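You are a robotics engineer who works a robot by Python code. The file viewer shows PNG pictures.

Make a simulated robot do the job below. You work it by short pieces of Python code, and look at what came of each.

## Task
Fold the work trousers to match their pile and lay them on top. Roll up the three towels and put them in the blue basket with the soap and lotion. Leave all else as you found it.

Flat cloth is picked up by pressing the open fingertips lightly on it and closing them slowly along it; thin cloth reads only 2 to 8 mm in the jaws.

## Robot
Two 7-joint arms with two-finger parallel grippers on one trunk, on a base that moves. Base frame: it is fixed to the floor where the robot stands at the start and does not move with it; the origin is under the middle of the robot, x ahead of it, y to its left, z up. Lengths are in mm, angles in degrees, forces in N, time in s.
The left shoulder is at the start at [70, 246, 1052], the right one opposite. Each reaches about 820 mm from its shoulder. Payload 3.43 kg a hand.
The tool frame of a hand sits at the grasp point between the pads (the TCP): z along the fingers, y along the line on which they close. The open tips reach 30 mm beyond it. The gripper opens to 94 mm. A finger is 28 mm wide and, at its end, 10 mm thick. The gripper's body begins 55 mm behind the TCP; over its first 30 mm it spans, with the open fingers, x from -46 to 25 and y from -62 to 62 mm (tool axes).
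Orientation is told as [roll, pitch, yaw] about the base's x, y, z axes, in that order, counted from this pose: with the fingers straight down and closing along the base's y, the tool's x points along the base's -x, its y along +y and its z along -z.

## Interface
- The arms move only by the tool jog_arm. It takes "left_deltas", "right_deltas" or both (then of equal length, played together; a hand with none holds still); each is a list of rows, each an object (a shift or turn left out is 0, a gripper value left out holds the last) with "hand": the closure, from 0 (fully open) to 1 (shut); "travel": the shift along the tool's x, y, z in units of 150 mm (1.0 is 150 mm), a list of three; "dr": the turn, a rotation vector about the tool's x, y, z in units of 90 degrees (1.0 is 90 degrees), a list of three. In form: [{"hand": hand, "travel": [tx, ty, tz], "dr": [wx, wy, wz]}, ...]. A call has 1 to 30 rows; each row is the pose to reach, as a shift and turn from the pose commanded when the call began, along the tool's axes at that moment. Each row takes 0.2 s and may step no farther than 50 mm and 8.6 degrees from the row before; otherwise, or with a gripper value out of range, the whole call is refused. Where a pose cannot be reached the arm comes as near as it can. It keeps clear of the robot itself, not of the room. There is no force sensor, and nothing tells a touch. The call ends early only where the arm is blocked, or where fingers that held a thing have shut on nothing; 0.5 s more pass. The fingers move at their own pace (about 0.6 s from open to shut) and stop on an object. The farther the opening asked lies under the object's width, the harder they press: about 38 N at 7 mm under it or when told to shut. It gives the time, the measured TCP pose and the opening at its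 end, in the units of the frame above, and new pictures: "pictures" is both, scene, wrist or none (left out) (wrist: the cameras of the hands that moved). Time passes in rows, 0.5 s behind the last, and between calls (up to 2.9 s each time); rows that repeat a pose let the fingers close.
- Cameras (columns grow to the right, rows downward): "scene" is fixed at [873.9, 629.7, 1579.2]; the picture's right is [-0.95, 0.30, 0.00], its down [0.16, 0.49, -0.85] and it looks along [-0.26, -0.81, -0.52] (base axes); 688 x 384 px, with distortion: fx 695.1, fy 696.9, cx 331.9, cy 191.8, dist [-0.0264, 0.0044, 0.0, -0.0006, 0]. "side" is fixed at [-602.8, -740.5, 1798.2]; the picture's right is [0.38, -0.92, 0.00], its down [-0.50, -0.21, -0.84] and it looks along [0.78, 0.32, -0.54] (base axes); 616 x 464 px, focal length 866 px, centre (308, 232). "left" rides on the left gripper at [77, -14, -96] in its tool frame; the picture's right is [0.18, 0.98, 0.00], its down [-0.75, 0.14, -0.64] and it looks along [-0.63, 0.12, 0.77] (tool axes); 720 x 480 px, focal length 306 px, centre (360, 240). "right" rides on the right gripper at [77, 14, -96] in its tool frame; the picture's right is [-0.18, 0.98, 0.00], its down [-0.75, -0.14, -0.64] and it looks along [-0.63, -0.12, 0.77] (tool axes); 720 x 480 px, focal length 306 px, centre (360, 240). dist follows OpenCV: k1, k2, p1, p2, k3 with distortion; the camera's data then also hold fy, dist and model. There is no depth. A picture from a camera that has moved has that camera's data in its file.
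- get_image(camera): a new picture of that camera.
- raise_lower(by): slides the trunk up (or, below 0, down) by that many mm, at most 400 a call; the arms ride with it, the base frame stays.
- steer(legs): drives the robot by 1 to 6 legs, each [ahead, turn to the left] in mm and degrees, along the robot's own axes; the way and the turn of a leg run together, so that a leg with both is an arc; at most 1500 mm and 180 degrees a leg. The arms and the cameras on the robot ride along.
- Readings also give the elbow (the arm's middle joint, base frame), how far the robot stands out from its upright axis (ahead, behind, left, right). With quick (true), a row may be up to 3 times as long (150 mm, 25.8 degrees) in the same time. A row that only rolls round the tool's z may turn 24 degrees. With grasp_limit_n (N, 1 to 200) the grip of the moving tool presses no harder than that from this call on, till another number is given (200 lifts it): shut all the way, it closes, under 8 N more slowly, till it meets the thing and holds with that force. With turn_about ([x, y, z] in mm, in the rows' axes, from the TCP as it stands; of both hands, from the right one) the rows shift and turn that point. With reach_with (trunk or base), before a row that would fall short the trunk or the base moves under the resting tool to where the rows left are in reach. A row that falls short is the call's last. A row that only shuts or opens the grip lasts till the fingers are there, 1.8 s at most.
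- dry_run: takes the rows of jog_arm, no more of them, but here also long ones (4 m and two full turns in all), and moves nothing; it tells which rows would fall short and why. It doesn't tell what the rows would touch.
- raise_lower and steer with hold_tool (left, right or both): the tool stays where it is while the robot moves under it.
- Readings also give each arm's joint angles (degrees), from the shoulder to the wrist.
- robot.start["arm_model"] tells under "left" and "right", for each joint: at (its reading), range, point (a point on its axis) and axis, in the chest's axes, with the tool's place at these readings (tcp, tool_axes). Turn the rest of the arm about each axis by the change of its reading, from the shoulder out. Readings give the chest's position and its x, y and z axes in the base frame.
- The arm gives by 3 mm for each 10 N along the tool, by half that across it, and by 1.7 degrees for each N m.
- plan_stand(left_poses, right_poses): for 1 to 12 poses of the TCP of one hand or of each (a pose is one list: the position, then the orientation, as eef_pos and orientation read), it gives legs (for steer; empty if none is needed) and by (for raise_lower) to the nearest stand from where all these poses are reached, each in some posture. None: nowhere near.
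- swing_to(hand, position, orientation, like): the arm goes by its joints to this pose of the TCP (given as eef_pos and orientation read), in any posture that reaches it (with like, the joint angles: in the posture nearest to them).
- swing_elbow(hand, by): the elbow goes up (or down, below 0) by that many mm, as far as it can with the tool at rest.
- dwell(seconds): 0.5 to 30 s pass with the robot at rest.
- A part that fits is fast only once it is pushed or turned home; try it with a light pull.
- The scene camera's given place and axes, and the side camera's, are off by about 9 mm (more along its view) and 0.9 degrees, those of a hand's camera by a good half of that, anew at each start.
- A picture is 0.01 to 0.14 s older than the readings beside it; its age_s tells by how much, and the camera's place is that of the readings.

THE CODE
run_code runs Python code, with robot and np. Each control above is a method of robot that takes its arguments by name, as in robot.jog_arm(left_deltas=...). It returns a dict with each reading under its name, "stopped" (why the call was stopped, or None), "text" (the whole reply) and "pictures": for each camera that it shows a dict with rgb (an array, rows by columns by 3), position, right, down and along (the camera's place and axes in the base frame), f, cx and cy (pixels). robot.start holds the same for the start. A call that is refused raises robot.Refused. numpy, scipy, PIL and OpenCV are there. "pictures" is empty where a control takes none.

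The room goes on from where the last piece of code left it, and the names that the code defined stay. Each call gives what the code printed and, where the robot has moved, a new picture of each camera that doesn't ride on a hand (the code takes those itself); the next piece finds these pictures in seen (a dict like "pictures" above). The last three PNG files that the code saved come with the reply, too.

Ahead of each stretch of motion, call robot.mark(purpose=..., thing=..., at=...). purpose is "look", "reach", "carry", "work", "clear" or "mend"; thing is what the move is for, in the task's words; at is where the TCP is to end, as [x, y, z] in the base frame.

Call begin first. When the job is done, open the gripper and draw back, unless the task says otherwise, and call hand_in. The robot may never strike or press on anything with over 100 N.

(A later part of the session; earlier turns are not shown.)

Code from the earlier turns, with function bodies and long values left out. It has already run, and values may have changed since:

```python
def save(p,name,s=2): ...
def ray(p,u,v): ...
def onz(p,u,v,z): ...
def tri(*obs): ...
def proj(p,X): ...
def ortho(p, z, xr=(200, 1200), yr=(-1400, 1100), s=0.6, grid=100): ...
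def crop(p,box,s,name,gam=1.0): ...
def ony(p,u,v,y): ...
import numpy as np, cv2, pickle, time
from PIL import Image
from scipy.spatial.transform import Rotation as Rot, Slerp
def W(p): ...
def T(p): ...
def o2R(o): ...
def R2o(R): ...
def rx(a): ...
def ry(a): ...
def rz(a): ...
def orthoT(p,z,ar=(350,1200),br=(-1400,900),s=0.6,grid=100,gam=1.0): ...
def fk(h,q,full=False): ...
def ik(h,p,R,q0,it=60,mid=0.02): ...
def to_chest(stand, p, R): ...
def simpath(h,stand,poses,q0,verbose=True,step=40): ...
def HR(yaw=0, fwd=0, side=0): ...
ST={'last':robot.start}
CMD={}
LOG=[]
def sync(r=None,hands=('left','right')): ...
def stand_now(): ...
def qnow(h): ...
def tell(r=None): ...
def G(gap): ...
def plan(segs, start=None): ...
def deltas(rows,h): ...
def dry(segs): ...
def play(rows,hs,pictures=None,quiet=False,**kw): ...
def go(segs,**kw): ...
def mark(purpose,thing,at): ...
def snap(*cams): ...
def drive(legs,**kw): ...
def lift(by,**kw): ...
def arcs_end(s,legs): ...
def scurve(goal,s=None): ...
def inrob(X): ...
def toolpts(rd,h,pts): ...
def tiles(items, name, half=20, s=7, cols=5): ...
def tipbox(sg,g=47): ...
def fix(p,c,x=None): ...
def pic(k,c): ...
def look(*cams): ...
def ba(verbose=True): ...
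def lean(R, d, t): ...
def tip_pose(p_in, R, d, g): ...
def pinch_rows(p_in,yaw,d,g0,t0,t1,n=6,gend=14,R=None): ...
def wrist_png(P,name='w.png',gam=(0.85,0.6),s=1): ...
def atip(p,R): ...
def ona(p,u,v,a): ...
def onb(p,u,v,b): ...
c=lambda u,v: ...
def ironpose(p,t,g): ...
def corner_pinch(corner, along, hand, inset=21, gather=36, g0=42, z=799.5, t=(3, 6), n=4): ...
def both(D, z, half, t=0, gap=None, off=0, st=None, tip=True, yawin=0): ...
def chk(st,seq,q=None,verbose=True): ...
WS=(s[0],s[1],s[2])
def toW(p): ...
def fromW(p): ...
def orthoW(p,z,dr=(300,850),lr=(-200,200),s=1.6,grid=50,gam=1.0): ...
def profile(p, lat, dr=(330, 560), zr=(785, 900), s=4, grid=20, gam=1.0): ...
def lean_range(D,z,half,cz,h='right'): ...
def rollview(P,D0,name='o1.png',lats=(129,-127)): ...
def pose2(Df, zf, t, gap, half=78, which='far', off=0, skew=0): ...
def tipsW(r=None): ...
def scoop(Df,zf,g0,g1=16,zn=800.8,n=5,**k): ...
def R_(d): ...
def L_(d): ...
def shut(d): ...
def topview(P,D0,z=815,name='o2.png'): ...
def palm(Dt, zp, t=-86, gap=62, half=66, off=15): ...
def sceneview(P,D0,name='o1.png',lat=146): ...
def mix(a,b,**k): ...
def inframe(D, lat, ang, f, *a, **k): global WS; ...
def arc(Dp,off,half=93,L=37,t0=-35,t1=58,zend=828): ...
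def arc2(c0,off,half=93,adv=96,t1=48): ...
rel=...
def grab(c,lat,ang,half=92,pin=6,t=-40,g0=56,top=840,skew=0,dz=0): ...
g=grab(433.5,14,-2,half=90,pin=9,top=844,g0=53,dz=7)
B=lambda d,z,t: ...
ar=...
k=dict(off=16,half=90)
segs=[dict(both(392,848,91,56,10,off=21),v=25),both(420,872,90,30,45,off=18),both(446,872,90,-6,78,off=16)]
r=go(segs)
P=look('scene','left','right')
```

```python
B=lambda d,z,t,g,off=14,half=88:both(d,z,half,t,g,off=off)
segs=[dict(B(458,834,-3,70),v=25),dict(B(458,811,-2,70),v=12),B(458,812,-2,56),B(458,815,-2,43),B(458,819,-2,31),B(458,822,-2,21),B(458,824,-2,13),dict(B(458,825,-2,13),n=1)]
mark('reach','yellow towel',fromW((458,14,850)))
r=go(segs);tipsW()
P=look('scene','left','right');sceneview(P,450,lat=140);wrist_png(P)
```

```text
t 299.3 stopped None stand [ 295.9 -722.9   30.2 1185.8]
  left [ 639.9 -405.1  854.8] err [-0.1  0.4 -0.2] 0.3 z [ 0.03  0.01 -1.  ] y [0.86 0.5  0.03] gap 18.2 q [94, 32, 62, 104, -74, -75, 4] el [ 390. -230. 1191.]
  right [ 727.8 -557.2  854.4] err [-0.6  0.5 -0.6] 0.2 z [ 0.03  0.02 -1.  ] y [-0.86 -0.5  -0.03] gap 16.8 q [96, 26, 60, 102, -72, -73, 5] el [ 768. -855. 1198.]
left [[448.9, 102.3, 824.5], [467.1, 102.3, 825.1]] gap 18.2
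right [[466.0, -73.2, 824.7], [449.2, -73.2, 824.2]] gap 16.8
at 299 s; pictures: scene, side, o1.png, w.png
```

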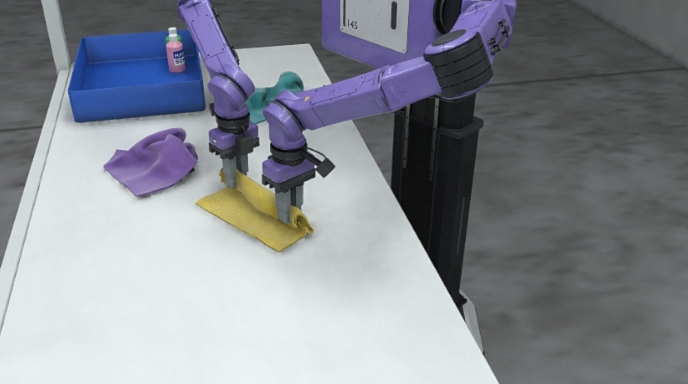

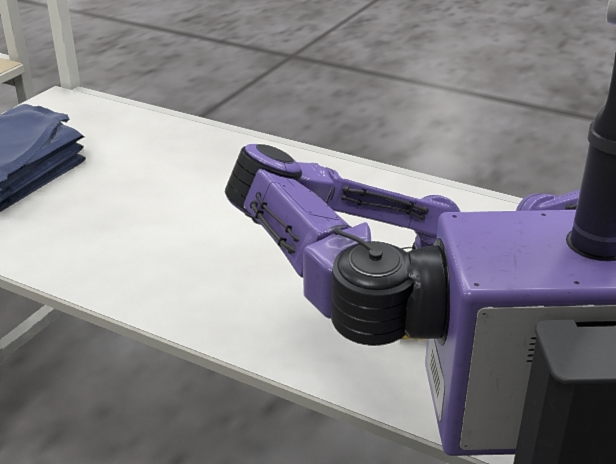

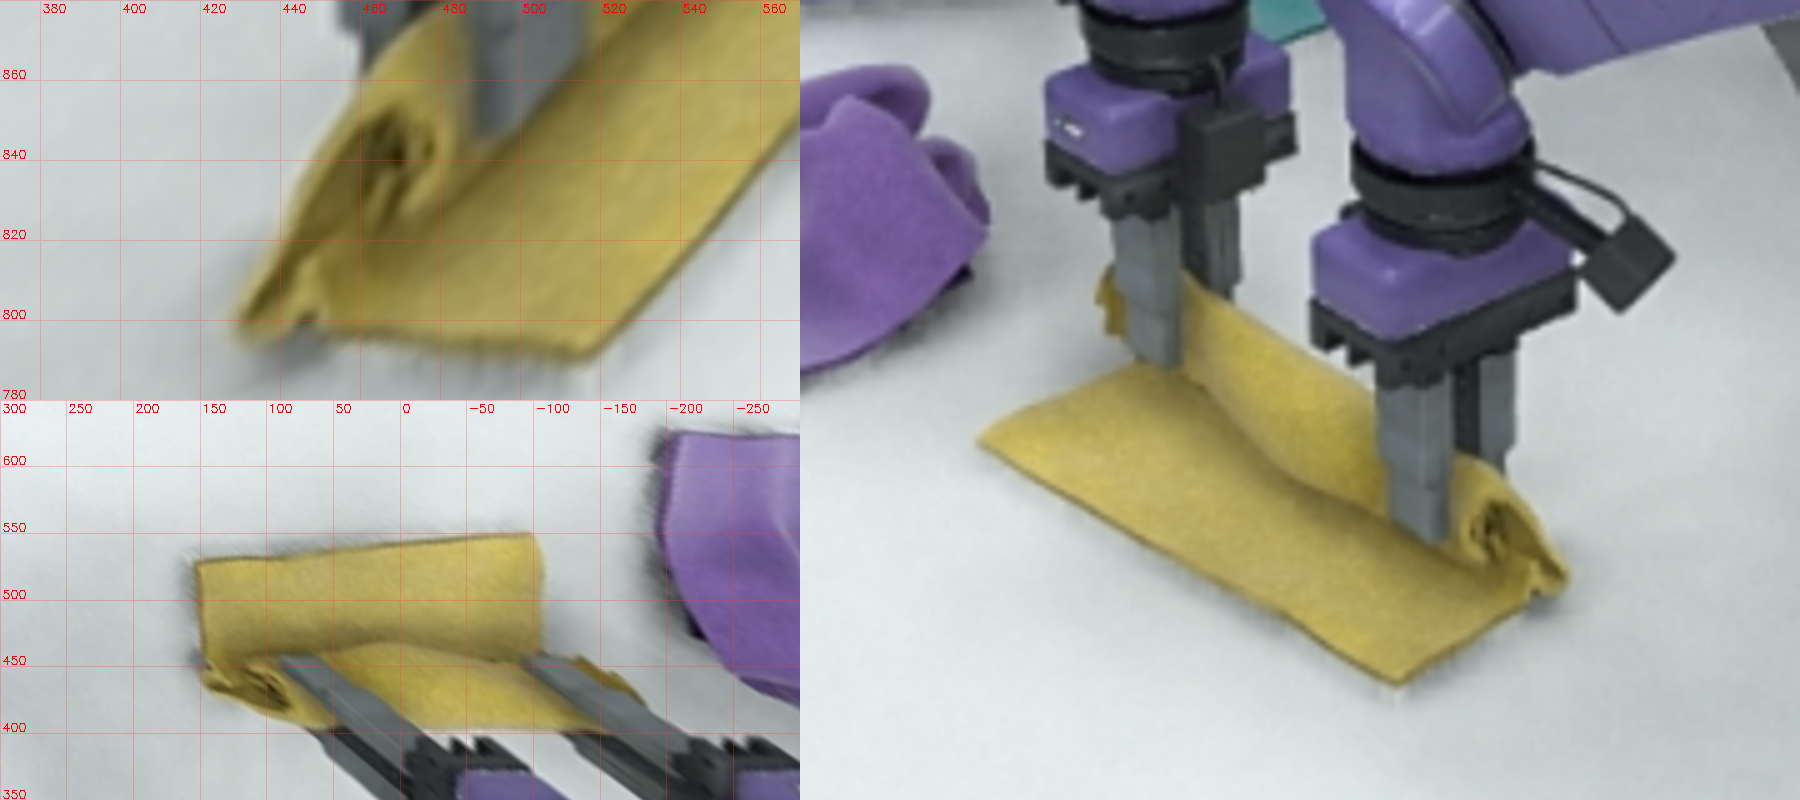

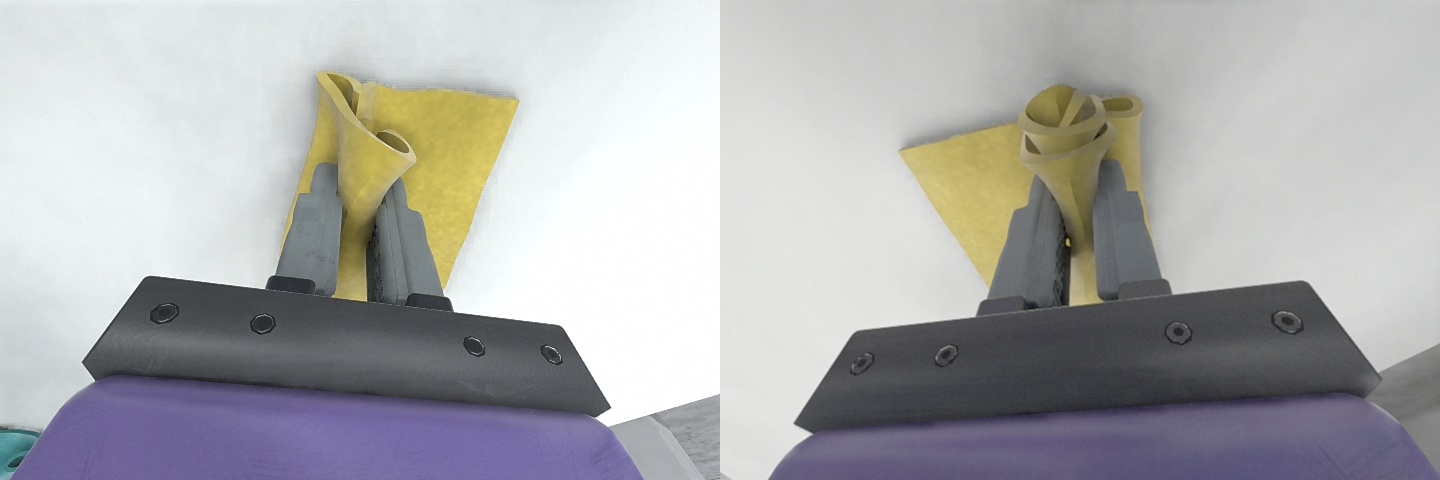

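```python
B=lambda d,z,t,g=13,off=22,half=88.5:both(d,z,half,t,g,off=off)
segs=[dict(B(440,852,0,off=16),v=30),dict(B(385,870,12),v=30),B(374,852,38),B(378,834,58),B(382,828,66)]
r=dry(segs)
if 'every row' in r['text']:
    mark('work','yellow towel',fromW((409,22,840)))
    r=go(segs);tipsW()
    P=look('scene','left','right');rollview(P,390,lats=(146,-108));wrist_png(P)
```

```text
every row is in reach
t 302.7 stopped None stand [ 296.  -722.8   30.2 1183.2]
  left [ 595.2 -421.2  839.2] err [ 0.6  0.9 -1. ] 0.5 z [-0.79 -0.46 -0.41] y [ 0.36  0.21 -0.91] gap 17.4 q [78, 8, 54, 49, 20, -141, -3] el [ 467. -321. 1107.]
  right [ 683.2 -573.8  839.3] err [-0.3  1.3 -0.9] 0.5 z [-0.79 -0.46 -0.41] y [-0.36 -0.2   0.91] gap 16.2 q [76, 1, 55, 42, 23, -143, 1] el [ 710. -744. 1096.]
left [[379.5, 111.0, 834.7], [386.7, 111.0, 818.8]] gap 17.4
right [[385.8, -65.2, 819.5], [379.1, -65.1, 834.3]] gap 16.2
at 303 s; pictures: scene, side, o1.png, w.png
```

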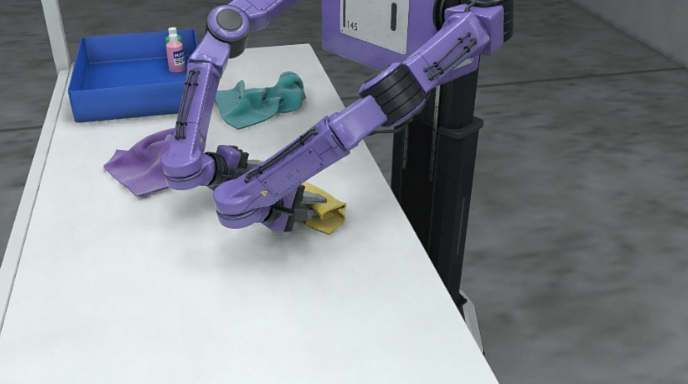

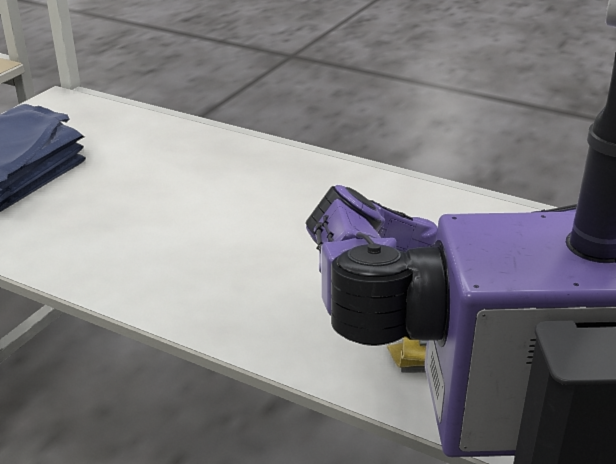

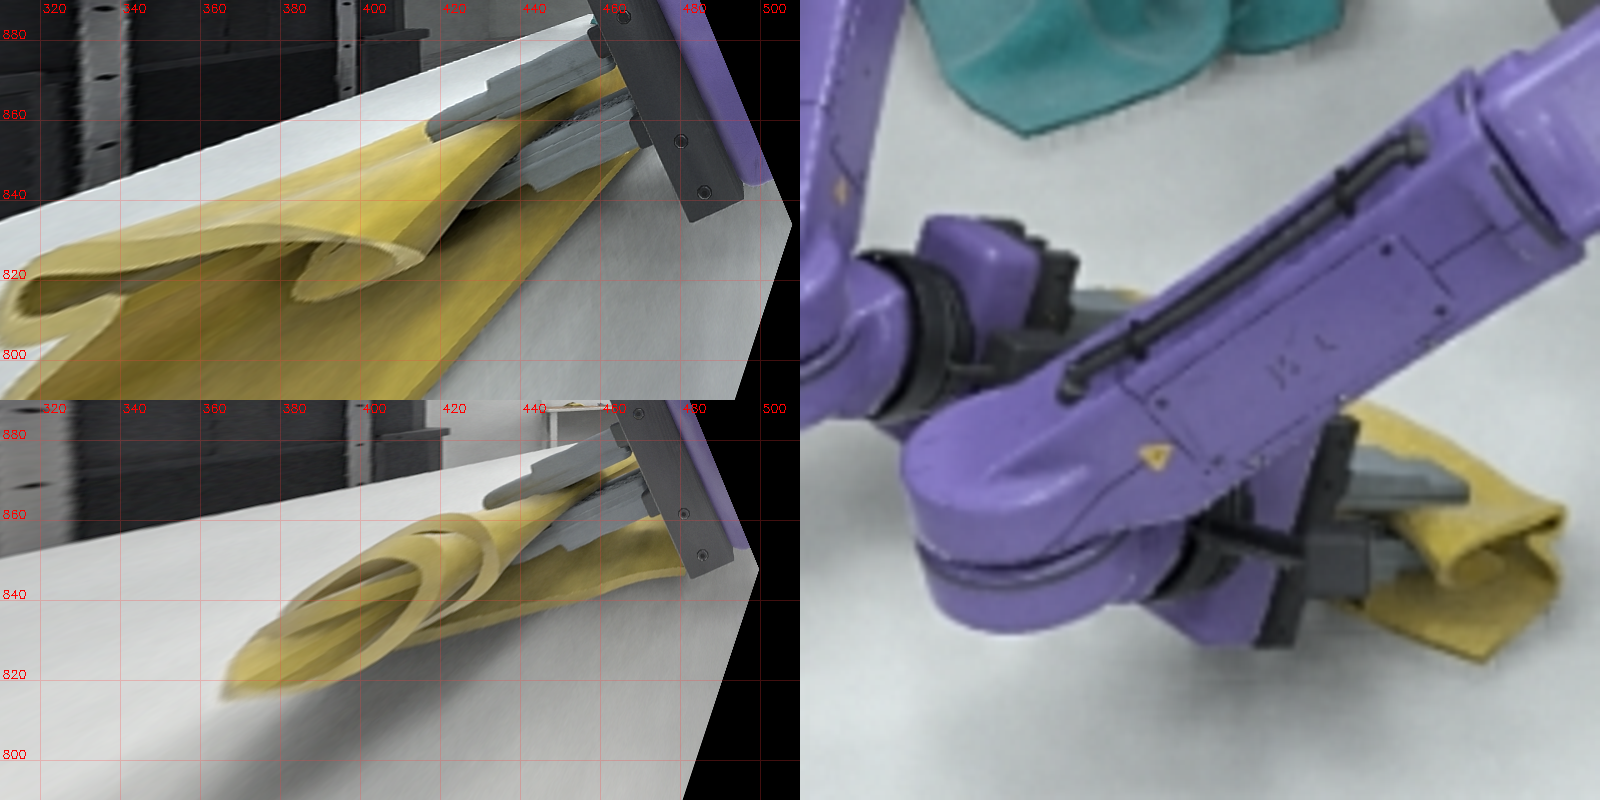

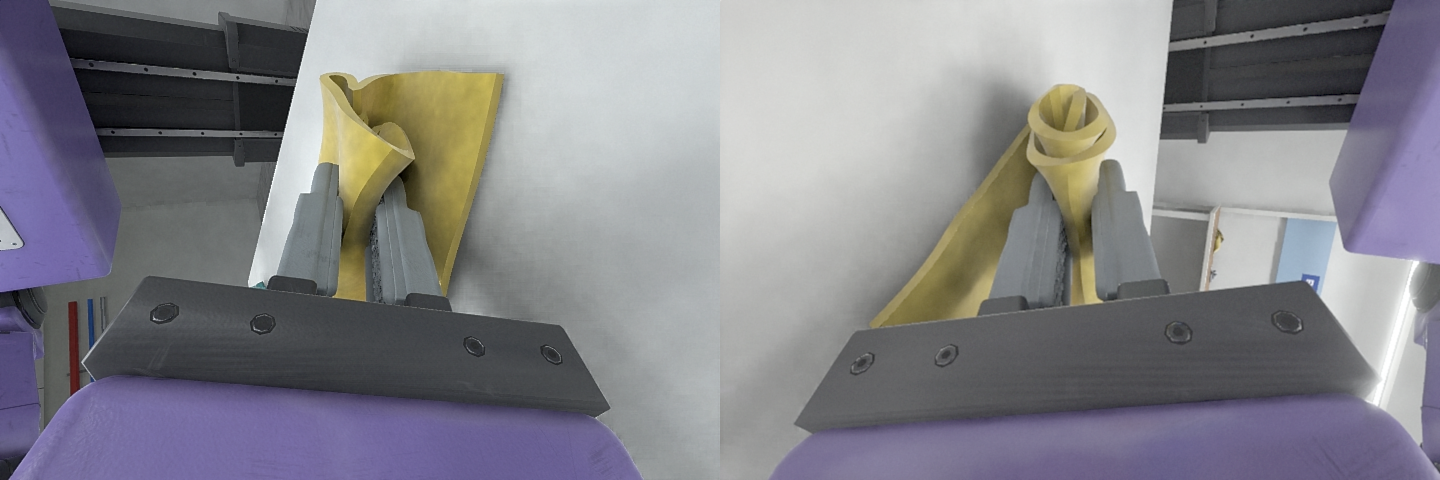

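```python
a=Image.fromarray(P['left']['rgb']).crop((270,40,540,320)).resize((810,840),Image.BICUBIC)
b=Image.fromarray((255*(P['right']['rgb']/255.)**.7).astype(np.uint8)).crop((130,50,430,330)).resize((900,840),Image.BICUBIC)
Image.fromarray(np.hstack([np.array(a),np.array(b)])).save('o2.png')
for c,px in(('left',[(502,74),(360,82),(445,285)]),('right',[(871-720,323),(1030-720,130)])):
    for u,v in px: print(c,u,v,toW(T(onz(P[c],u,v,803))).round(0))
S=look('side');crop(S['side'],(360,300,460,400),8,'o3.png')
```

```text
left 502 74 [417. 175. 803.]
left 360 82 [323. 146. 803.]
left 445 285 [435.  96. 803.]
right 151 323 [473. -77. 803.]
right 310 130 [377. -93. 803.]
at 303 s; pictures: o2.png, o3.png
```

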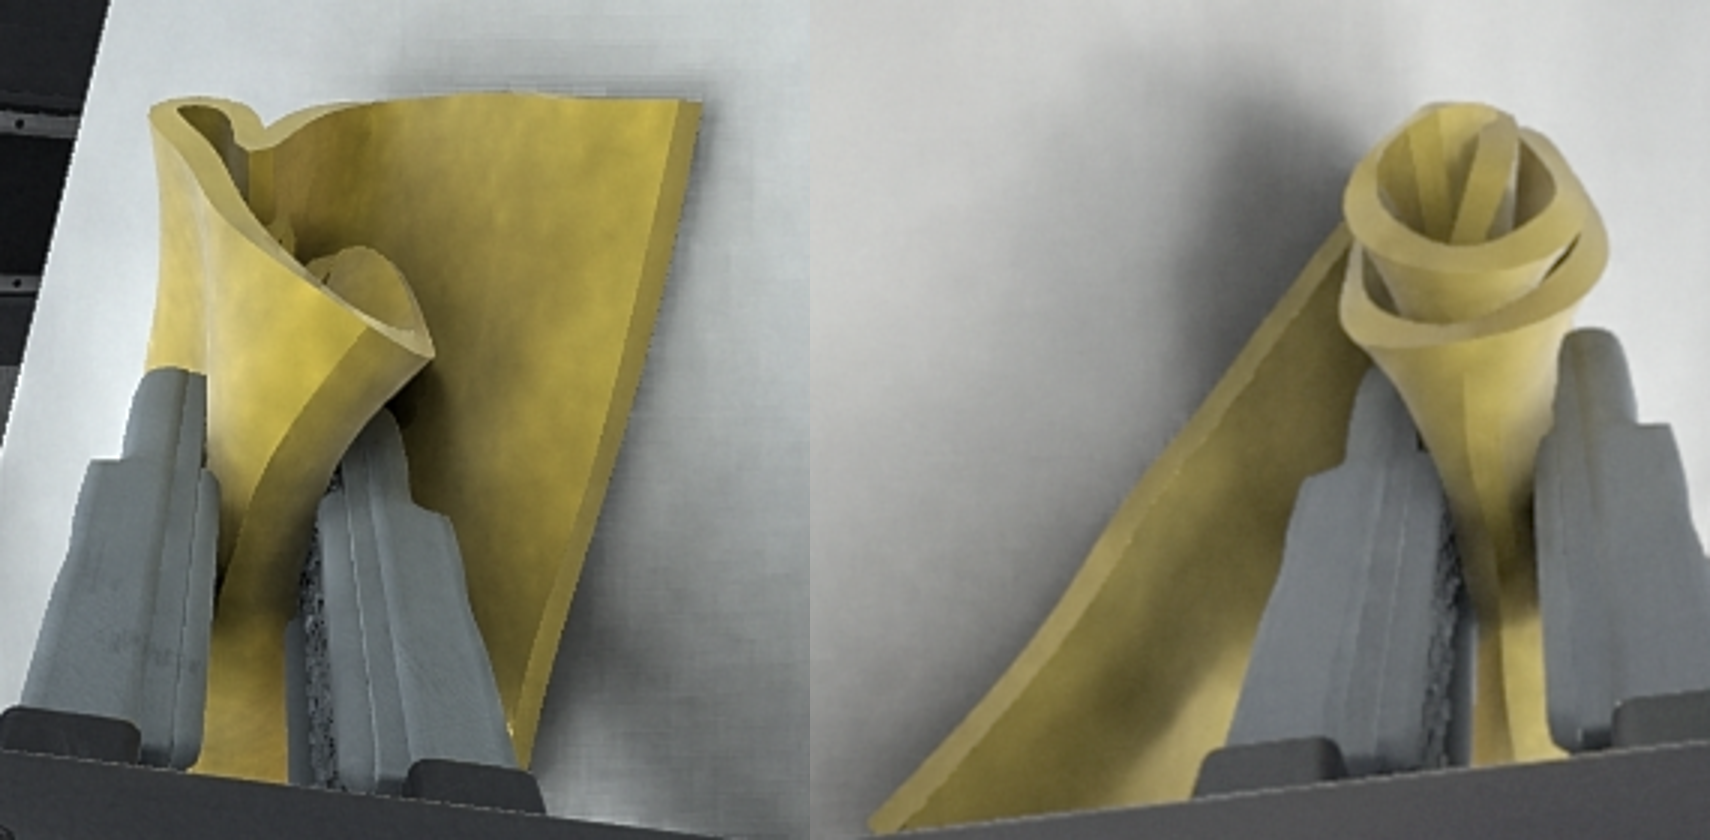

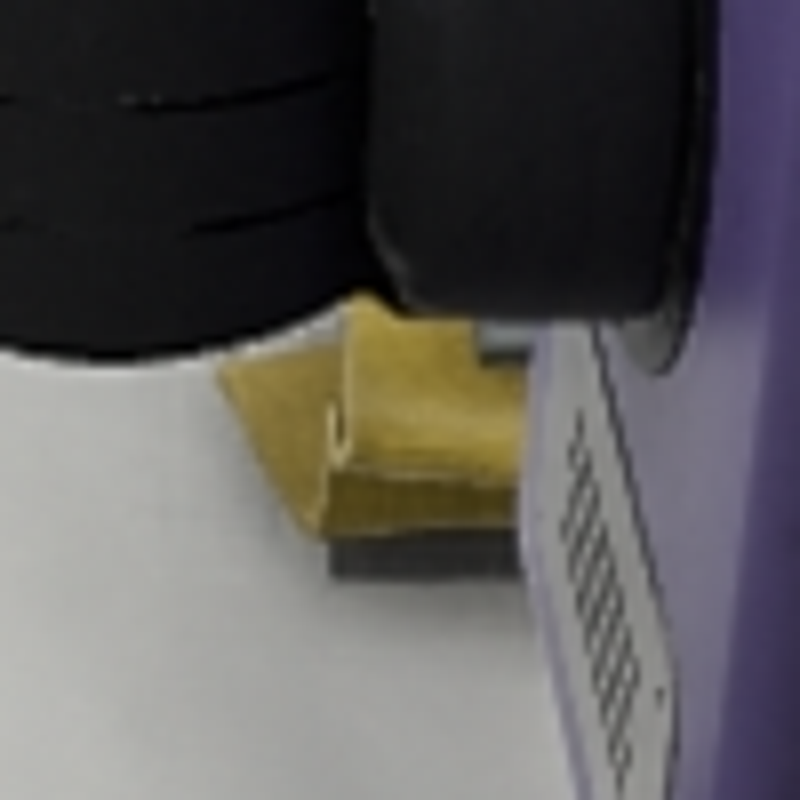

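```python
k=dict(off=22,half=88.5)
rel=[pose2(388,819.5,64,24,**k),pose2(394,820,60,36,**k),pose2(410,821,54,44,**k),pose2(428,826,45,50,**k),pose2(440,840,32,54,**k),pose2(440,858,16,60,**k),pose2(428,872,0,64,**k),pose2(412,880,-16,66,**k)]
mark('clear','yellow towel',fromW((372,22,900)))
r=go(rel);tipsW()
P=look('scene','left','right');sceneview(P,400,lat=146);topview(P,400,z=822);wrist_png(P)
```

```text
t 306.2 stopped None stand [ 295.6 -723.1   30.2 1182.1]
  left [ 561.8 -440.5  899.5] err [-0.4  0.4 -0.2] 0.2 z [ 0.24  0.14 -0.96] y [0.83 0.49 0.27] gap 67.0 q [107, 38, 54, 134, -93, -76, 32] el [ 355. -217. 1238.]
  right [ 650.4 -593.8  899.2] err [-0.8  0.1 -0.5] 0.1 z [ 0.24  0.14 -0.96] y [-0.83 -0.48 -0.28] gap 66.6 q [112, 25, 53, 129, -90, -71, 38] el [ 756. -858. 1265.]
left [[347.9, 111.0, 861.5], [412.3, 111.1, 879.8]] gap 67.0
right [[411.7, -65.9, 879.6], [347.7, -65.9, 861.1]] gap 66.6
at 306 s; pictures: scene, side, o1.png, o2.png, w.png
```

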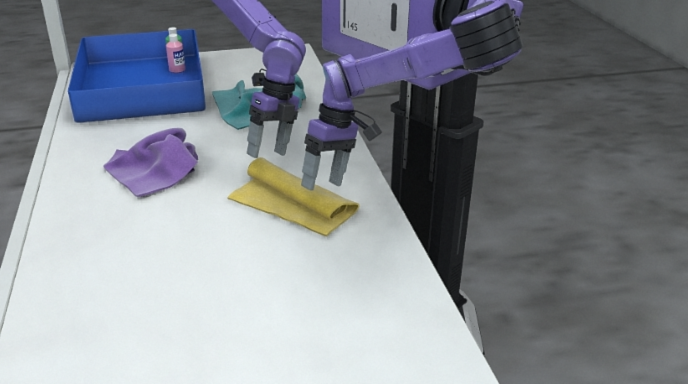

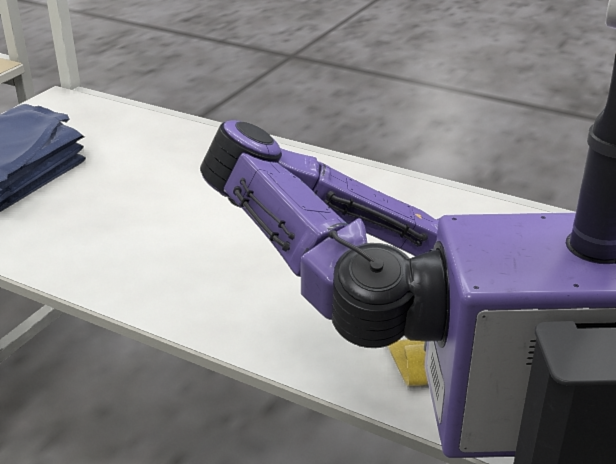

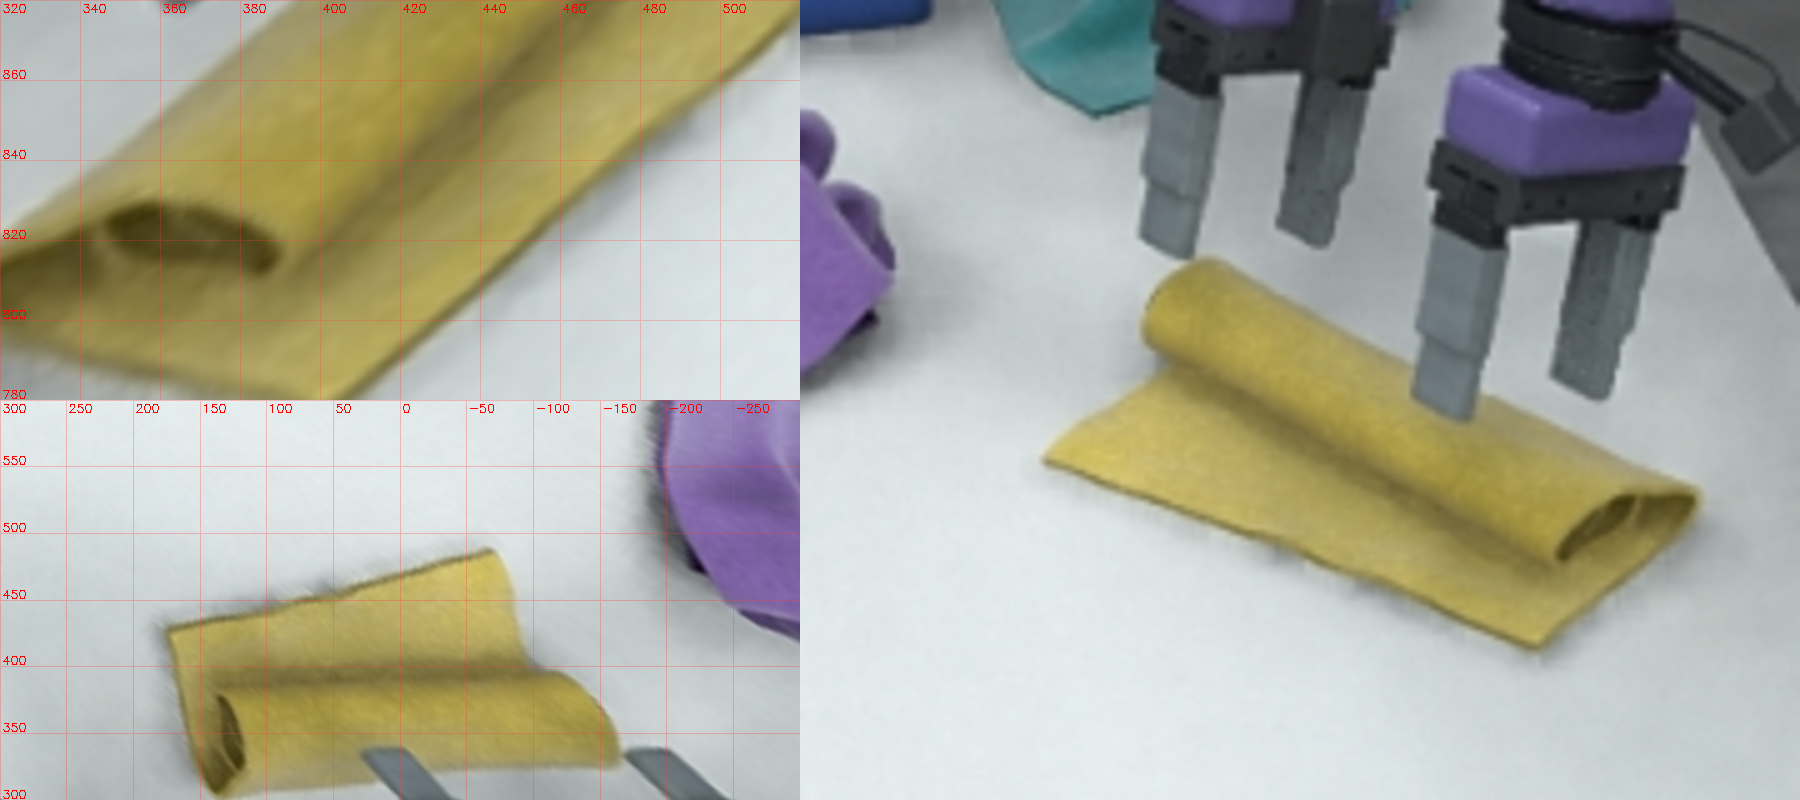

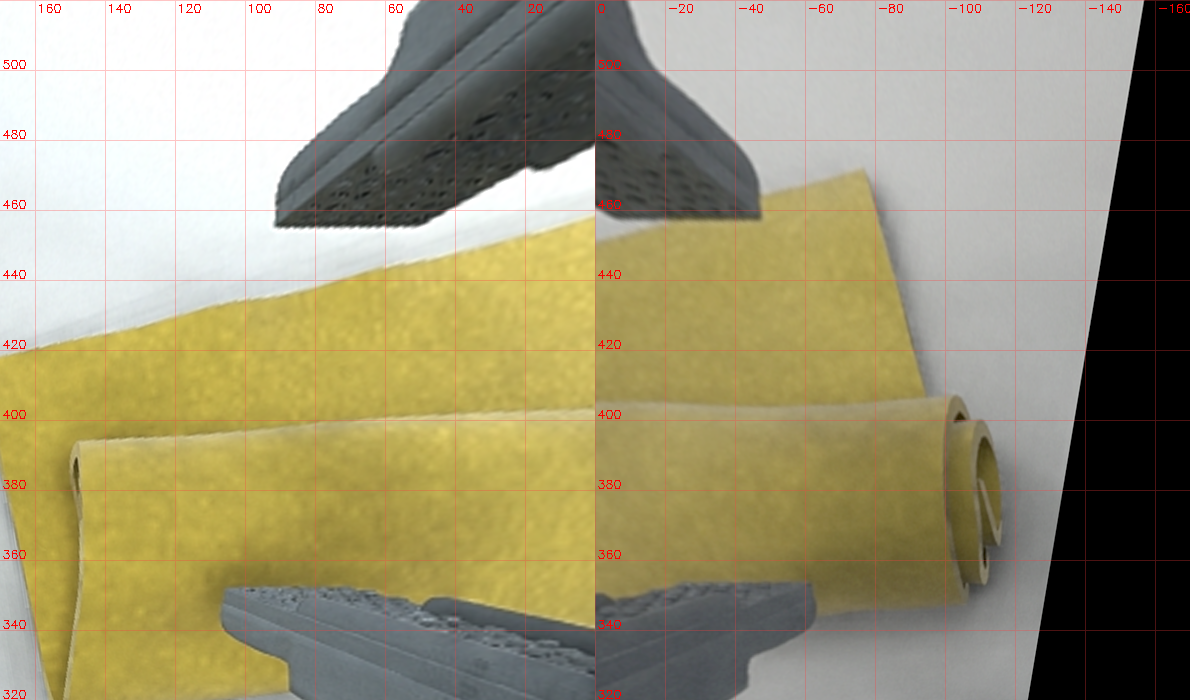

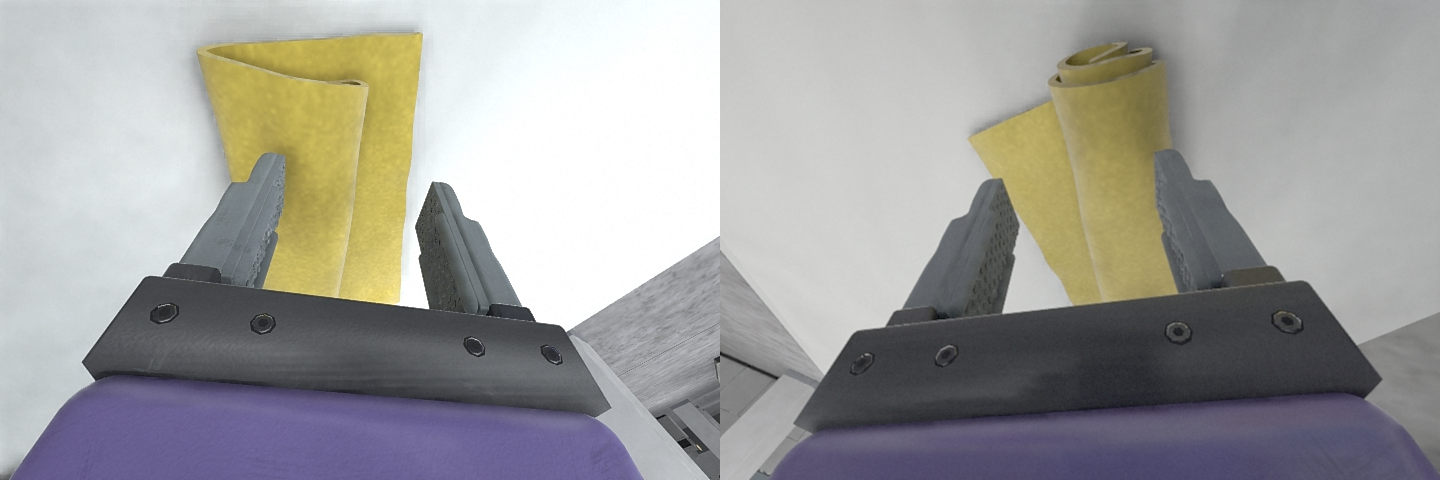

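```python
def sideR(s,dl,ph):
    d=np.radians(dl);p=np.radians(ph)
    z=np.array([0,-s*np.cos(d),-np.sin(d)]);x=np.cos(p)*np.array([0,-s*np.sin(d),np.cos(d)])+np.sin(p)*np.array([1.,0,0])
    return np.array([x,np.cross(z,x),z]).T
def side(D,z,half,dl,ph,gap=None,off=0):
    # hands pointing inward, dipped by dl, rolled forward by ph from camera-up; (D,off±half,z) is the middle between the fingertips
    Q=rz(WS[2]);o=np.array([WS[0],WS[1],0]);out={}
    for h,s in(('left',1),('right',-1)):
        R=Q@sideR(s,dl,ph);out[h]=(o+Q@np.array([D,off+s*half,z])-30*R[:,2],R,gap)
    return out
print([ (k,ST['last'][k]) for k in ST['last'] if 'allow' in k or 'trunk' in k])
st=stand_now();print(st)
for D in (380,470):
  for h in('left','right'):
    q=np.array(qnow(h),float)
    seq=[side(D,900,85,dl,ph,off=20)[h][:2] for dl,ph in((80,180),(65,150),(50,120),(35,90),(25,60),(20,30),(20,0))]+[side(D,820,85,20,0,off=20)[h][:2]]+[side(D,930,88,0,ph,off=20)[h][:2] for ph in range(0,361,45)]
    print(D,h);res=simpath(h,st,seq,q)
```

```text
[ 569. -437.  930.] worst 0.0 end 0.0 0.0 [108.  47.  60. 127. -68. -70.   5.] elbow [ 316. -201. 1234.]
left [ 566. -431.  927.] worst 0.0 end 0.0 0.0 [ 99.  60.  65. 129. -70. -60. -41.] elbow [ 256. -185. 1196.]
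left [ 562. -425.  923.] worst 0.0 end 0.0 0.0 [ 89.  70.  69. 128. -62. -48. -94.] elbow [ 210. -185. 1170.]
left [ 560. -420.  917.] worst 0.0 end 0.0 0.0 [  73.   74.   79.  124.  -42.  -42. -153.] elbow [ 183. -190. 1146.]
left [ 558. -418.  913.] worst 18.6 end 7.1 3.8 [  10.   62.  147.  120.  -50.  -62. -172.] elbow [ 151. -234. 1040.]
left [ 558. -417.  910.] worst 96.8 end 36.2 20.2 [  13.   58.  147.  126.  -69.  -66. -172.] elbow [ 167. -239. 1025.]
left [ 558. -417.  910.] worst 125.0 end 0.0 0.0 [ 119.   46.   13.  117. -153.   50. -169.] elbow [ 296. -201. 1257.]
left [ 558. -417.  830.] worst 0.0 end 0.0 0.0 [  97.   48.   26.  105. -157.   49. -172.] elbow [ 307. -194. 1182.]
left [ 555. -413.  930.] worst 6.4 end 2.3 1.4 [ 103.   58.   28.  111. -164.   66. -172.] elbow [ 258. -185. 1194.]
left [ 555. -413.  930.] worst 0.0 end 0.0 0.0 [ 110.   45.   15.  110. -154.   77. -142.] elbow [ 309. -198. 1226.]
left [ 555. -413.  930.] worst 0.0 end 0.0 0.0 [ 113.   30.    4.  110. -145.   92. -110.] elbow [ 371. -229. 1253.]
left [ 555. -413.  930.] worst 0.0 end 0.0 0.0 [ 113.   19.   -3.  110. -141.  104.  -75.] elbow [ 413. -261. 1262.]
left [ 555. -413.  930.] worst 0.0 end 0.0 0.0 [ 113.   13.   -6.  110. -140.  111.  -34.] elbow [ 432. -279. 1263.]
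left [ 555. -413.  930.] worst 0.0 end 0.0 0.0 [ 112.   11.   -7.  110. -140.  113.    9.] elbow [ 439. -286. 1263.]
left [ 555. -413.  930.] worst 0.0 end 0.0 0.0 [ 112.   10.   -7.  110. -140.  114.   54.] elbow [ 441. -289. 1263.]
left [ 555. -413.  930.] worst 0.0 end 0.0 0.0 [ 112.   10.   -8.  110. -140.  115.   98.] elbow [ 443. -291. 1263.]
left [ 555. -413.  930.] worst 0.0 end 0.0 0.0 [ 112.    6.  -10.  110. -140.  120.  140.] elbow [ 455. -305. 1261.]
380 right
right [ 660. -593.  930.] worst 0.0 end 0.0 0.0 [110.  37.  59. 124. -67. -66.   8.] elbow [ 762. -917. 1252.]
right [ 664. -600.  927.] worst 0.0 end 0.0 0.0 [101.  52.  64. 127. -72. -56. -35.] elbow [ 758. -982. 1207.]
right [ 667. -605.  923.] worst 0.0 end 0.0 0.0 [ 90.  62.  69. 127. -68. -44. -86.] elbow [  740. -1030.  1171.]
right [ 670. -610.  917.] worst 0.0 end 0.0 0.0 [  72.   68.   81.  124.  -50.  -38. -145.] elbow [  719. -1060.  1136.]
right [ 671. -612.  913.] worst 0.1 end 0.1 0.0 [   8.   56.  147.  120.  -56.  -61. -172.] elbow [  639. -1074.  1011.]
right [ 672. -613.  910.] worst 78.4 end 28.6 16.6 [  11.   51.  147.  126.  -74.  -67. -172.] elbow [  643. -1055.   997.]
right [ 672. -613.  910.] worst 137.1 end 47.0 30.0 [   8.   53.  147.  139. -100.  -64. -172.] elbow [  635. -1068.  1001.]
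right [ 672. -613.  830.] worst 117.4 end 0.0 0.0 [  94.   45.   31.  106. -153.   44. -171.] elbow [ 765. -958. 1171.]
right [ 674. -617.  930.] worst 0.0 end 0.0 0.0 [  96.   56.   37.  111. -161.   61. -172.] elbow [  750. -1009.  1176.]
right [ 674. -617.  930.] worst 0.0 end 0.0 0.0 [ 105.   45.   23.  111. -150.   70. -139.] elbow [ 762. -964. 1212.]
right [ 674. -617.  930.] worst 0.0 end 0.0 0.0 [ 111.   30.   10.  111. -140.   84. -108.] elbow [ 764. -898. 1245.]
right [ 674. -617.  930.] worst 0.0 end 0.0 0.0 [ 112.   18.    3.  111. -135.   97.  -72.] elbow [ 754. -843. 1260.]
right [ 674. -617.  930.] worst 0.0 end 0.0 0.0 [ 112.   12.   -0.  111. -134.  104.  -31.] elbow [ 746. -814. 1263.]
right [ 674. -617.  930.] worst 0.0 end 0.0 0.0 [ 112.    9.   -2.  111. -133.  107.   12.] elbow [ 741. -803. 1264.]
right [ 674. -617.  930.] worst 0.0 end 0.0 0.0 [ 112.    8.   -2.  111. -133.  109.   56.] elbow [ 740. -798. 1264.]
right [ 674. -617.  930.] worst 0.0 end 0.0 0.0 [ 112.    7.   -3.  111. -133.  110.  100.] elbow [ 738. -794. 1264.]
right [ 674. -617.  930.] worst 0.0 end 0.0 0.0 [ 112.    3.   -5.  111. -133.  115.  142.] elbow [ 730. -776. 1263.]
470 left
left [ 647. -392.  930.] worst 0.0 end 0.0 0.0 [104.  40.  63. 107. -59. -72.  -8.] elbow [ 352. -213. 1228.]
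left [ 643. -385.  927.] worst 0.0 end 0.0 0.0 [ 95.  51.  71. 109. -59. -63. -52.] elbow [ 304. -193. 1190.]
left [ 640. -380.  923.] worst 0.0 end 0.0 0.0 [  83.   59.   80.  108.  -51.  -56. -101.] elbow [ 266. -187. 1156.]
left [ 637. -375.  917.] worst 0.0 end 0.0 0.0 [  66.   62.   93.  104.  -37.  -54. -151.] elbow [ 240. -191. 1117.]
left [ 636. -373.  913.] worst 1.8 end 0.6 0.4 [  21.   48.  147.  100.  -47.  -76. -172.] elbow [ 216. -250.  998.]
left [ 636. -372.  910.] worst 91.3 end 30.4 20.3 [  26.   44.  147.  105.  -59.  -84. -172.] elbow [ 239. -252.  995.]
left [ 636. -372.  910.] worst 164.3 end 57.4 35.6 [  24.   45.  147.  120.  -82.  -81. -172.] elbow [ 231. -253.  994.]
left [ 636. -372.  830.] worst 188.5 end 62.4 42.0 [  11.   45.  147.  121. -103.  -68. -172.] elbow [ 192. -276.  973.]
left [ 633. -368.  930.] worst 0.1 end 0.0 0.0 [  99.   44.   31.   91. -161.   80. -172.] elbow [ 327. -200. 1192.]
left [ 633. -368.  930.] worst 0.0 end 0.0 0.0 [ 105.   33.   17.   91. -151.   89. -137.] elbow [ 368. -220. 1219.]
left [ 633. -368.  930.] worst 0.0 end 0.0 0.0 [ 108.   21.    5.   91. -143.  102. -103.] elbow [ 413. -254. 1238.]
left [ 633. -368.  930.] worst 0.0 end 0.0 0.0 [ 108.   13.   -2.   91. -139.  112.  -65.] elbow [ 439. -279. 1242.]
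left [ 633. -368.  930.] worst 0.0 end 0.0 0.0 [ 108.    9.   -5.   91. -138.  116.  -23.] elbow [ 450. -291. 1242.]
left [ 633. -368.  930.] worst 0.0 end 0.0 0.0 [ 108.    8.   -6.   91. -138.  118.   21.] elbow [ 453. -295. 1242.]
left [ 633. -368.  930.] worst 0.0 end 0.0 0.0 [ 108.    8.   -6.   91. -138.  118.   66.] elbow [ 454. -296. 1242.]
left [ 633. -368.  930.] worst 0.0 end 0.0 0.0 [ 108.    7.   -7.   91. -138.  119.  110.] elbow [ 457. -300. 1241.]
left [ 633. -368.  930.] worst 0.0 end 0.0 0.0 [ 107.    2.  -11.   91. -137.  126.  151.] elbow [ 470. -318. 1239.]
470 right
right [ 738. -548.  930.] worst 0.0 end 0.0 0.0 [106.  32.  61. 105. -58. -69.  -6.] elbow [ 765. -889. 1239.]
right [ 742. -554.  927.] worst 0.0 end 0.0 0.0 [ 96.  44.  70. 108. -60. -61. -48.] elbow [ 767. -945. 1195.]
right [ 745. -560.  923.] worst 0.0 end 0.0 0.0 [ 84.  53.  79. 108. -55. -53. -96.] elbow [ 757. -986. 1155.]
right [ 748. -565.  917.] worst 0.0 end 0.0 0.0 [  66.   57.   94.  105.  -42.  -50. -146.] elbow [  738. -1012.  1109.]
right [ 749. -567.  913.] worst 0.1 end 0.0 0.0 [  26.   46.  139.  101.  -51.  -69. -172.] elbow [  678. -1012.  1000.]
right [ 749. -568.  910.] worst 79.1 end 26.5 17.6 [  24.   39.  147.  107.  -65.  -81. -172.] elbow [ 668. -988.  978.]
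right [ 749. -568.  910.] worst 151.6 end 52.9 32.9 [  23.   38.  147.  119.  -84.  -85. -172.] elbow [ 664. -984.  973.]
right [ 749. -568.  830.] worst 181.0 end 62.0 39.7 [  15.   35.  147.  116.  -97.  -81. -172.] elbow [ 631. -989.  950.]
right [ 752. -572.  930.] worst 181.6 end 0.0 0.0 [  96.   42.   37.   93. -158.   73. -169.] elbow [ 768. -944. 1181.]
right [ 752. -572.  930.] worst 0.0 end 0.0 0.0 [ 103.   32.   23.   93. -147.   82. -135.] elbow [ 769. -899. 1213.]
right [ 752. -572.  930.] worst 0.0 end 0.0 0.0 [ 107.   19.   10.   93. -138.   96. -101.] elbow [ 760. -843. 1236.]
right [ 752. -572.  930.] worst 0.0 end 0.0 0.0 [ 108.   11.    2.   93. -134.  106.  -62.] elbow [ 748. -806. 1243.]
right [ 752. -572.  930.] worst 0.0 end 0.0 0.0 [ 108.    7.   -1.   93. -133.  110.  -20.] elbow [ 742. -790. 1244.]
right [ 752. -572.  930.] worst 0.0 end 0.0 0.0 [ 108.    6.   -2.   93. -132.  112.   24.] elbow [ 739. -784. 1244.]
right [ 752. -572.  930.] worst 0.0 end 0.0 0.0 [ 108.    5.   -2.   93. -132.  112.   69.] elbow [ 738. -782. 1244.]
right [ 752. -572.  930.] worst 0.0 end 0.0 0.0 [ 108.    4.   -3.   93. -132.  114.  113.] elbow [ 736. -778. 1244.]
right [ 752. -572.  930.] worst 0.0 end 0.0 0.0 [ 108.   -1.   -7.   93. -131.  120.  154.] elbow [ 725. -757. 1242.]
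at 306 s; pictures: none, as the robot has not moved
```

```python
# overlay a box for the hand camera on earlier scene pictures
def drawbox(k,h,lo,hi,cam='scene',s=7,half=45):
    rd=LOG[k][0];p=pic(k,cam);R=o2R(rd[h+'_orientation']);c=np.array(rd[h+'_eef_pos'])
    V=np.array([[x,y,z] for x in(lo[0],hi[0]) for y in(lo[1],hi[1]) for z in(lo[2],hi[2])])
    u,v=proj(p,V@R.T+c);u0,v0=int(u.mean()),int(v.mean())
    im=np.array(Image.fromarray(p['rgb']).crop((u0-half,v0-half,u0+half,v0+half)).resize((2*half*s,2*half*s),Image.BICUBIC))
    for i in range(8):
        for j in range(i):
            if bin(i^j).count('1')==1: cv2.line(im,(int((u[i]-u0+half)*s),int((v[i]-v0+half)*s)),(int((u[j]-u0+half)*s),int((v[j]-v0+half)*s)),(255,0,0),1)
    return im
ks=[k for k in range(len(LOG)) if 'scene' in LOG[k][1] and round(LOG[k][0]['clock']) in(260,265,219)]
print([(k,LOG[k][0]['clock']) for k in ks])
Image.fromarray(np.hstack([drawbox(k,'left',(68,-36,-128),(108,8,-86)) for k in ks[:3]])).save('o1.png')
S=lambda D,z,dl,ph,g=None,half=85:side(D,z,half,dl,ph,g,off=17.5)
r=dry([S(374,885,65,180,76),S(374,860,45,180),S(374,816,45,180),S(374,850,25,180,15),S(374,925,5,180)]+[S(374,925,5,p) for p in range(220,541,40)])
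```

```text
[(53, 219.1), (69, 260.0), (71, 265.1)]
left hand would fall short: row 10 (row 10: joint 4 at its end (1 is at the shoulder); short by 1.0 mm and 134.0 degrees; another posture of the arm reaches the last pose; with reach_with the robot looks for a place from which the rows are in reach)
right hand would fall short: row 10 (row 10: joint 4 at its end (1 is at the shoulder); short by 1.0 mm and 126.0 degrees; another posture of the arm reaches the last pose; with reach_with the robot looks for a place from which the rows are in reach)
at 306 s; pictures: scene, side, o1.png
```

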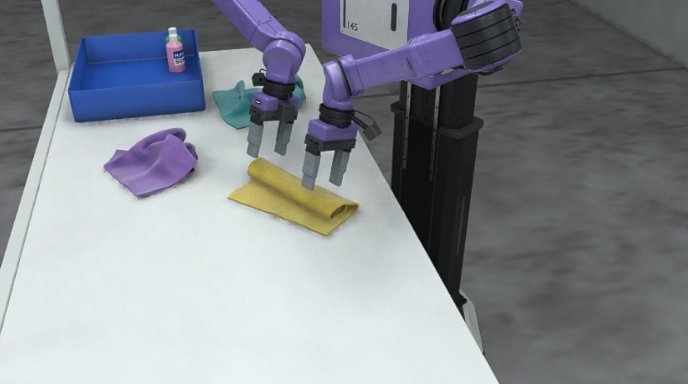

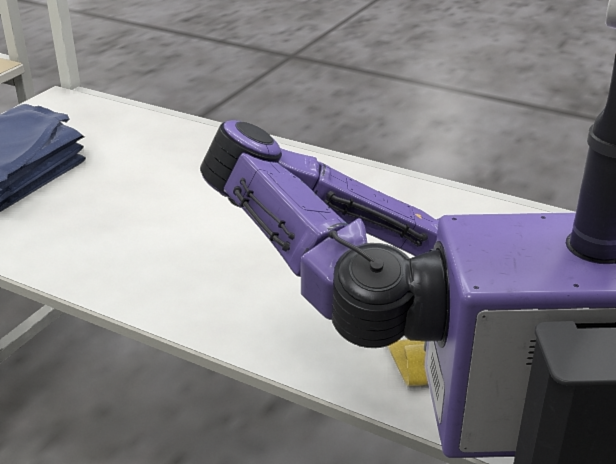

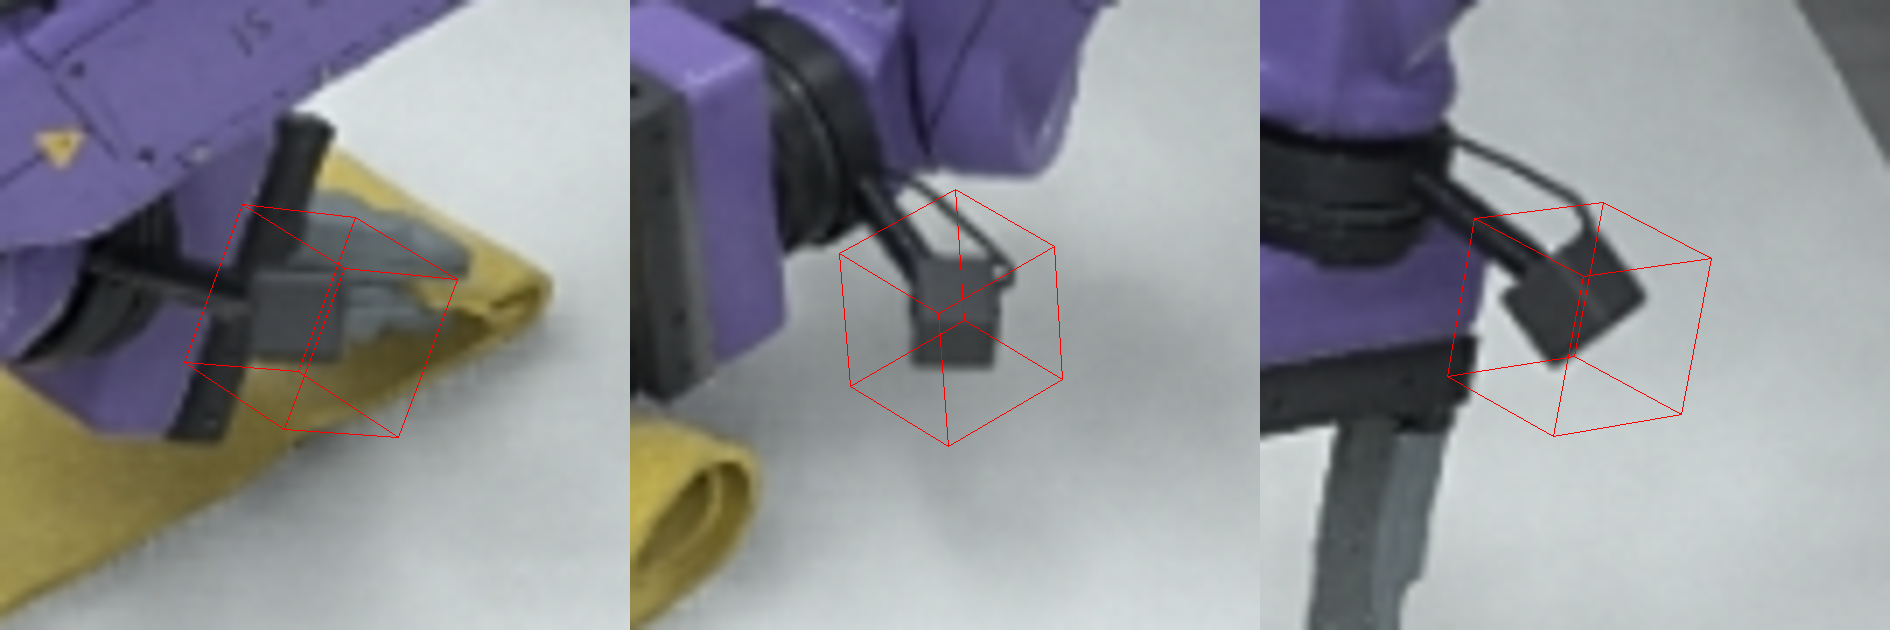

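```python
def deltas(rows,h):
    p0,Rc,_=CMD[h];out=[];prev=np.zeros(3)
    for r in rows:
        rv=Rot.from_matrix(Rc.T@r[h][1]).as_rotvec();n=np.linalg.norm(rv)
        if n>1e-6: rv=min([rv+2*np.pi*k*rv/n for k in(-1,0,1)],key=lambda c:np.linalg.norm(c-prev))
        prev=rv
        out.append({'hand':round(float(np.clip(r[h][2],0,1)),4),'travel':(Rc.T@(r[h][0]-p0)/150).round(5).tolist(),'dr':(np.degrees(rv)/90).round(5).tolist()})
    return out
pre=[S(374,885,65,180,76),S(374,860,42,180),S(374,816,42,180),S(374,850,25,180,15),S(374,925,5,180)]
r=dry(pre+[S(374,925,5,p) for p in range(210,451,30)])
for h in('left','right'):
    res=simpath(h,stand_now(),[s[h][:2] for s in pre+[S(374,925,5,p) for p in range(240,541,60)]],np.array(qnow(h),float))
```

```text
every row is in reach
left [ 562. -436.  912.] worst 0.0 end 0.0 0.0 [101.  59.  60. 129. -73. -55. -11.] elbow [ 263. -186. 1201.]
left [ 557. -428.  880.] worst 0.0 end 0.0 0.0 [ 83.  69.  65. 123. -53. -36. -56.] elbow [ 209. -186. 1155.]
left [ 557. -428.  836.] worst 0.0 end 0.0 0.0 [ 77.  66.  64. 118. -52. -32. -64.] elbow [ 224. -187. 1138.]
left [ 554. -423.  863.] worst 0.0 end 0.0 0.0 [ 61.  70.  79. 114. -19. -40. -95.] elbow [ 192. -194. 1117.]
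left [ 553. -421.  928.] worst 0.0 end 0.0 0.0 [  53.   73.   88.  114.   10.  -54. -110.] elbow [ 175. -198. 1115.]
left [ 553. -421.  928.] worst 0.0 end 0.0 0.0 [ 65.  73.  75. 114.  15. -54. -55.] elbow [ 184. -193. 1128.]
left [ 553. -421.  928.] worst 0.0 end 0.0 0.0 [ 76.  71.  63. 114.  20. -54.   1.] elbow [ 194. -189. 1140.]
left [ 553. -421.  928.] worst 0.0 end 0.0 0.0 [ 85.  69.  52. 114.  26. -55.  57.] elbow [ 206. -186. 1154.]
left [ 553. -421.  928.] worst 0.0 end 0.0 0.0 [ 96.  66.  40. 114.  35. -57. 111.] elbow [ 223. -184. 1173.]
left [ 553. -421.  928.] worst 0.0 end 0.0 0.0 [110.  53.  20. 114.  57. -64. 159.] elbow [ 276. -189. 1218.]
left [ 553. -421.  928.] worst 199.6 end 84.0 38.5 [132.  49.   2. 121.  81. -50. 172.] elbow [ 262. -205. 1287.]
right [ 660. -605.  912.] worst 0.0 end 0.0 0.0 [104.  50.  57. 128. -75. -50.  -6.] elbow [ 758. -977. 1216.]
right [ 665. -613.  880.] worst 0.0 end 0.0 0.0 [ 84.  63.  64. 123. -59. -32. -49.] elbow [  735. -1037.  1154.]
right [ 665. -613.  836.] worst 0.0 end 0.0 0.0 [ 78.  60.  64. 118. -59. -28. -56.] elbow [  739. -1024.  1134.]
right [ 667. -617.  863.] worst 0.0 end 0.0 0.0 [ 58.  66.  83. 115. -26. -35. -90.] elbow [  711. -1058.  1103.]
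right [ 668. -620.  928.] worst 0.0 end 0.0 0.0 [  47.   69.   95.  115.    4.  -48. -109.] elbow [  696. -1075.  1095.]
right [ 668. -620.  928.] worst 0.0 end 0.0 0.0 [ 62.  69.  79. 115.  13. -48. -56.] elbow [  709. -1067.  1115.]
right [ 668. -620.  928.] worst 0.0 end 0.0 0.0 [ 74.  67.  65. 115.  21. -48.  -2.] elbow [  720. -1058.  1133.]
right [ 668. -620.  928.] worst 0.0 end 0.0 0.0 [ 85.  64.  53. 115.  30. -50.  52.] elbow [  730. -1045.  1151.]
right [ 668. -620.  928.] worst 0.0 end 0.0 0.0 [ 95.  60.  40. 115.  41. -52. 104.] elbow [  742. -1027.  1174.]
right [ 668. -620.  928.] worst 0.0 end 0.0 0.0 [107.  49.  24. 115.  61. -60. 154.] elbow [ 757. -982. 1215.]
right [ 668. -620.  928.] worst 193.4 end 88.6 34.9 [128.  57.   8. 124.  78. -40. 172.] elbow [  727. -1034.  1258.]
at 306 s; pictures: scene, side
```

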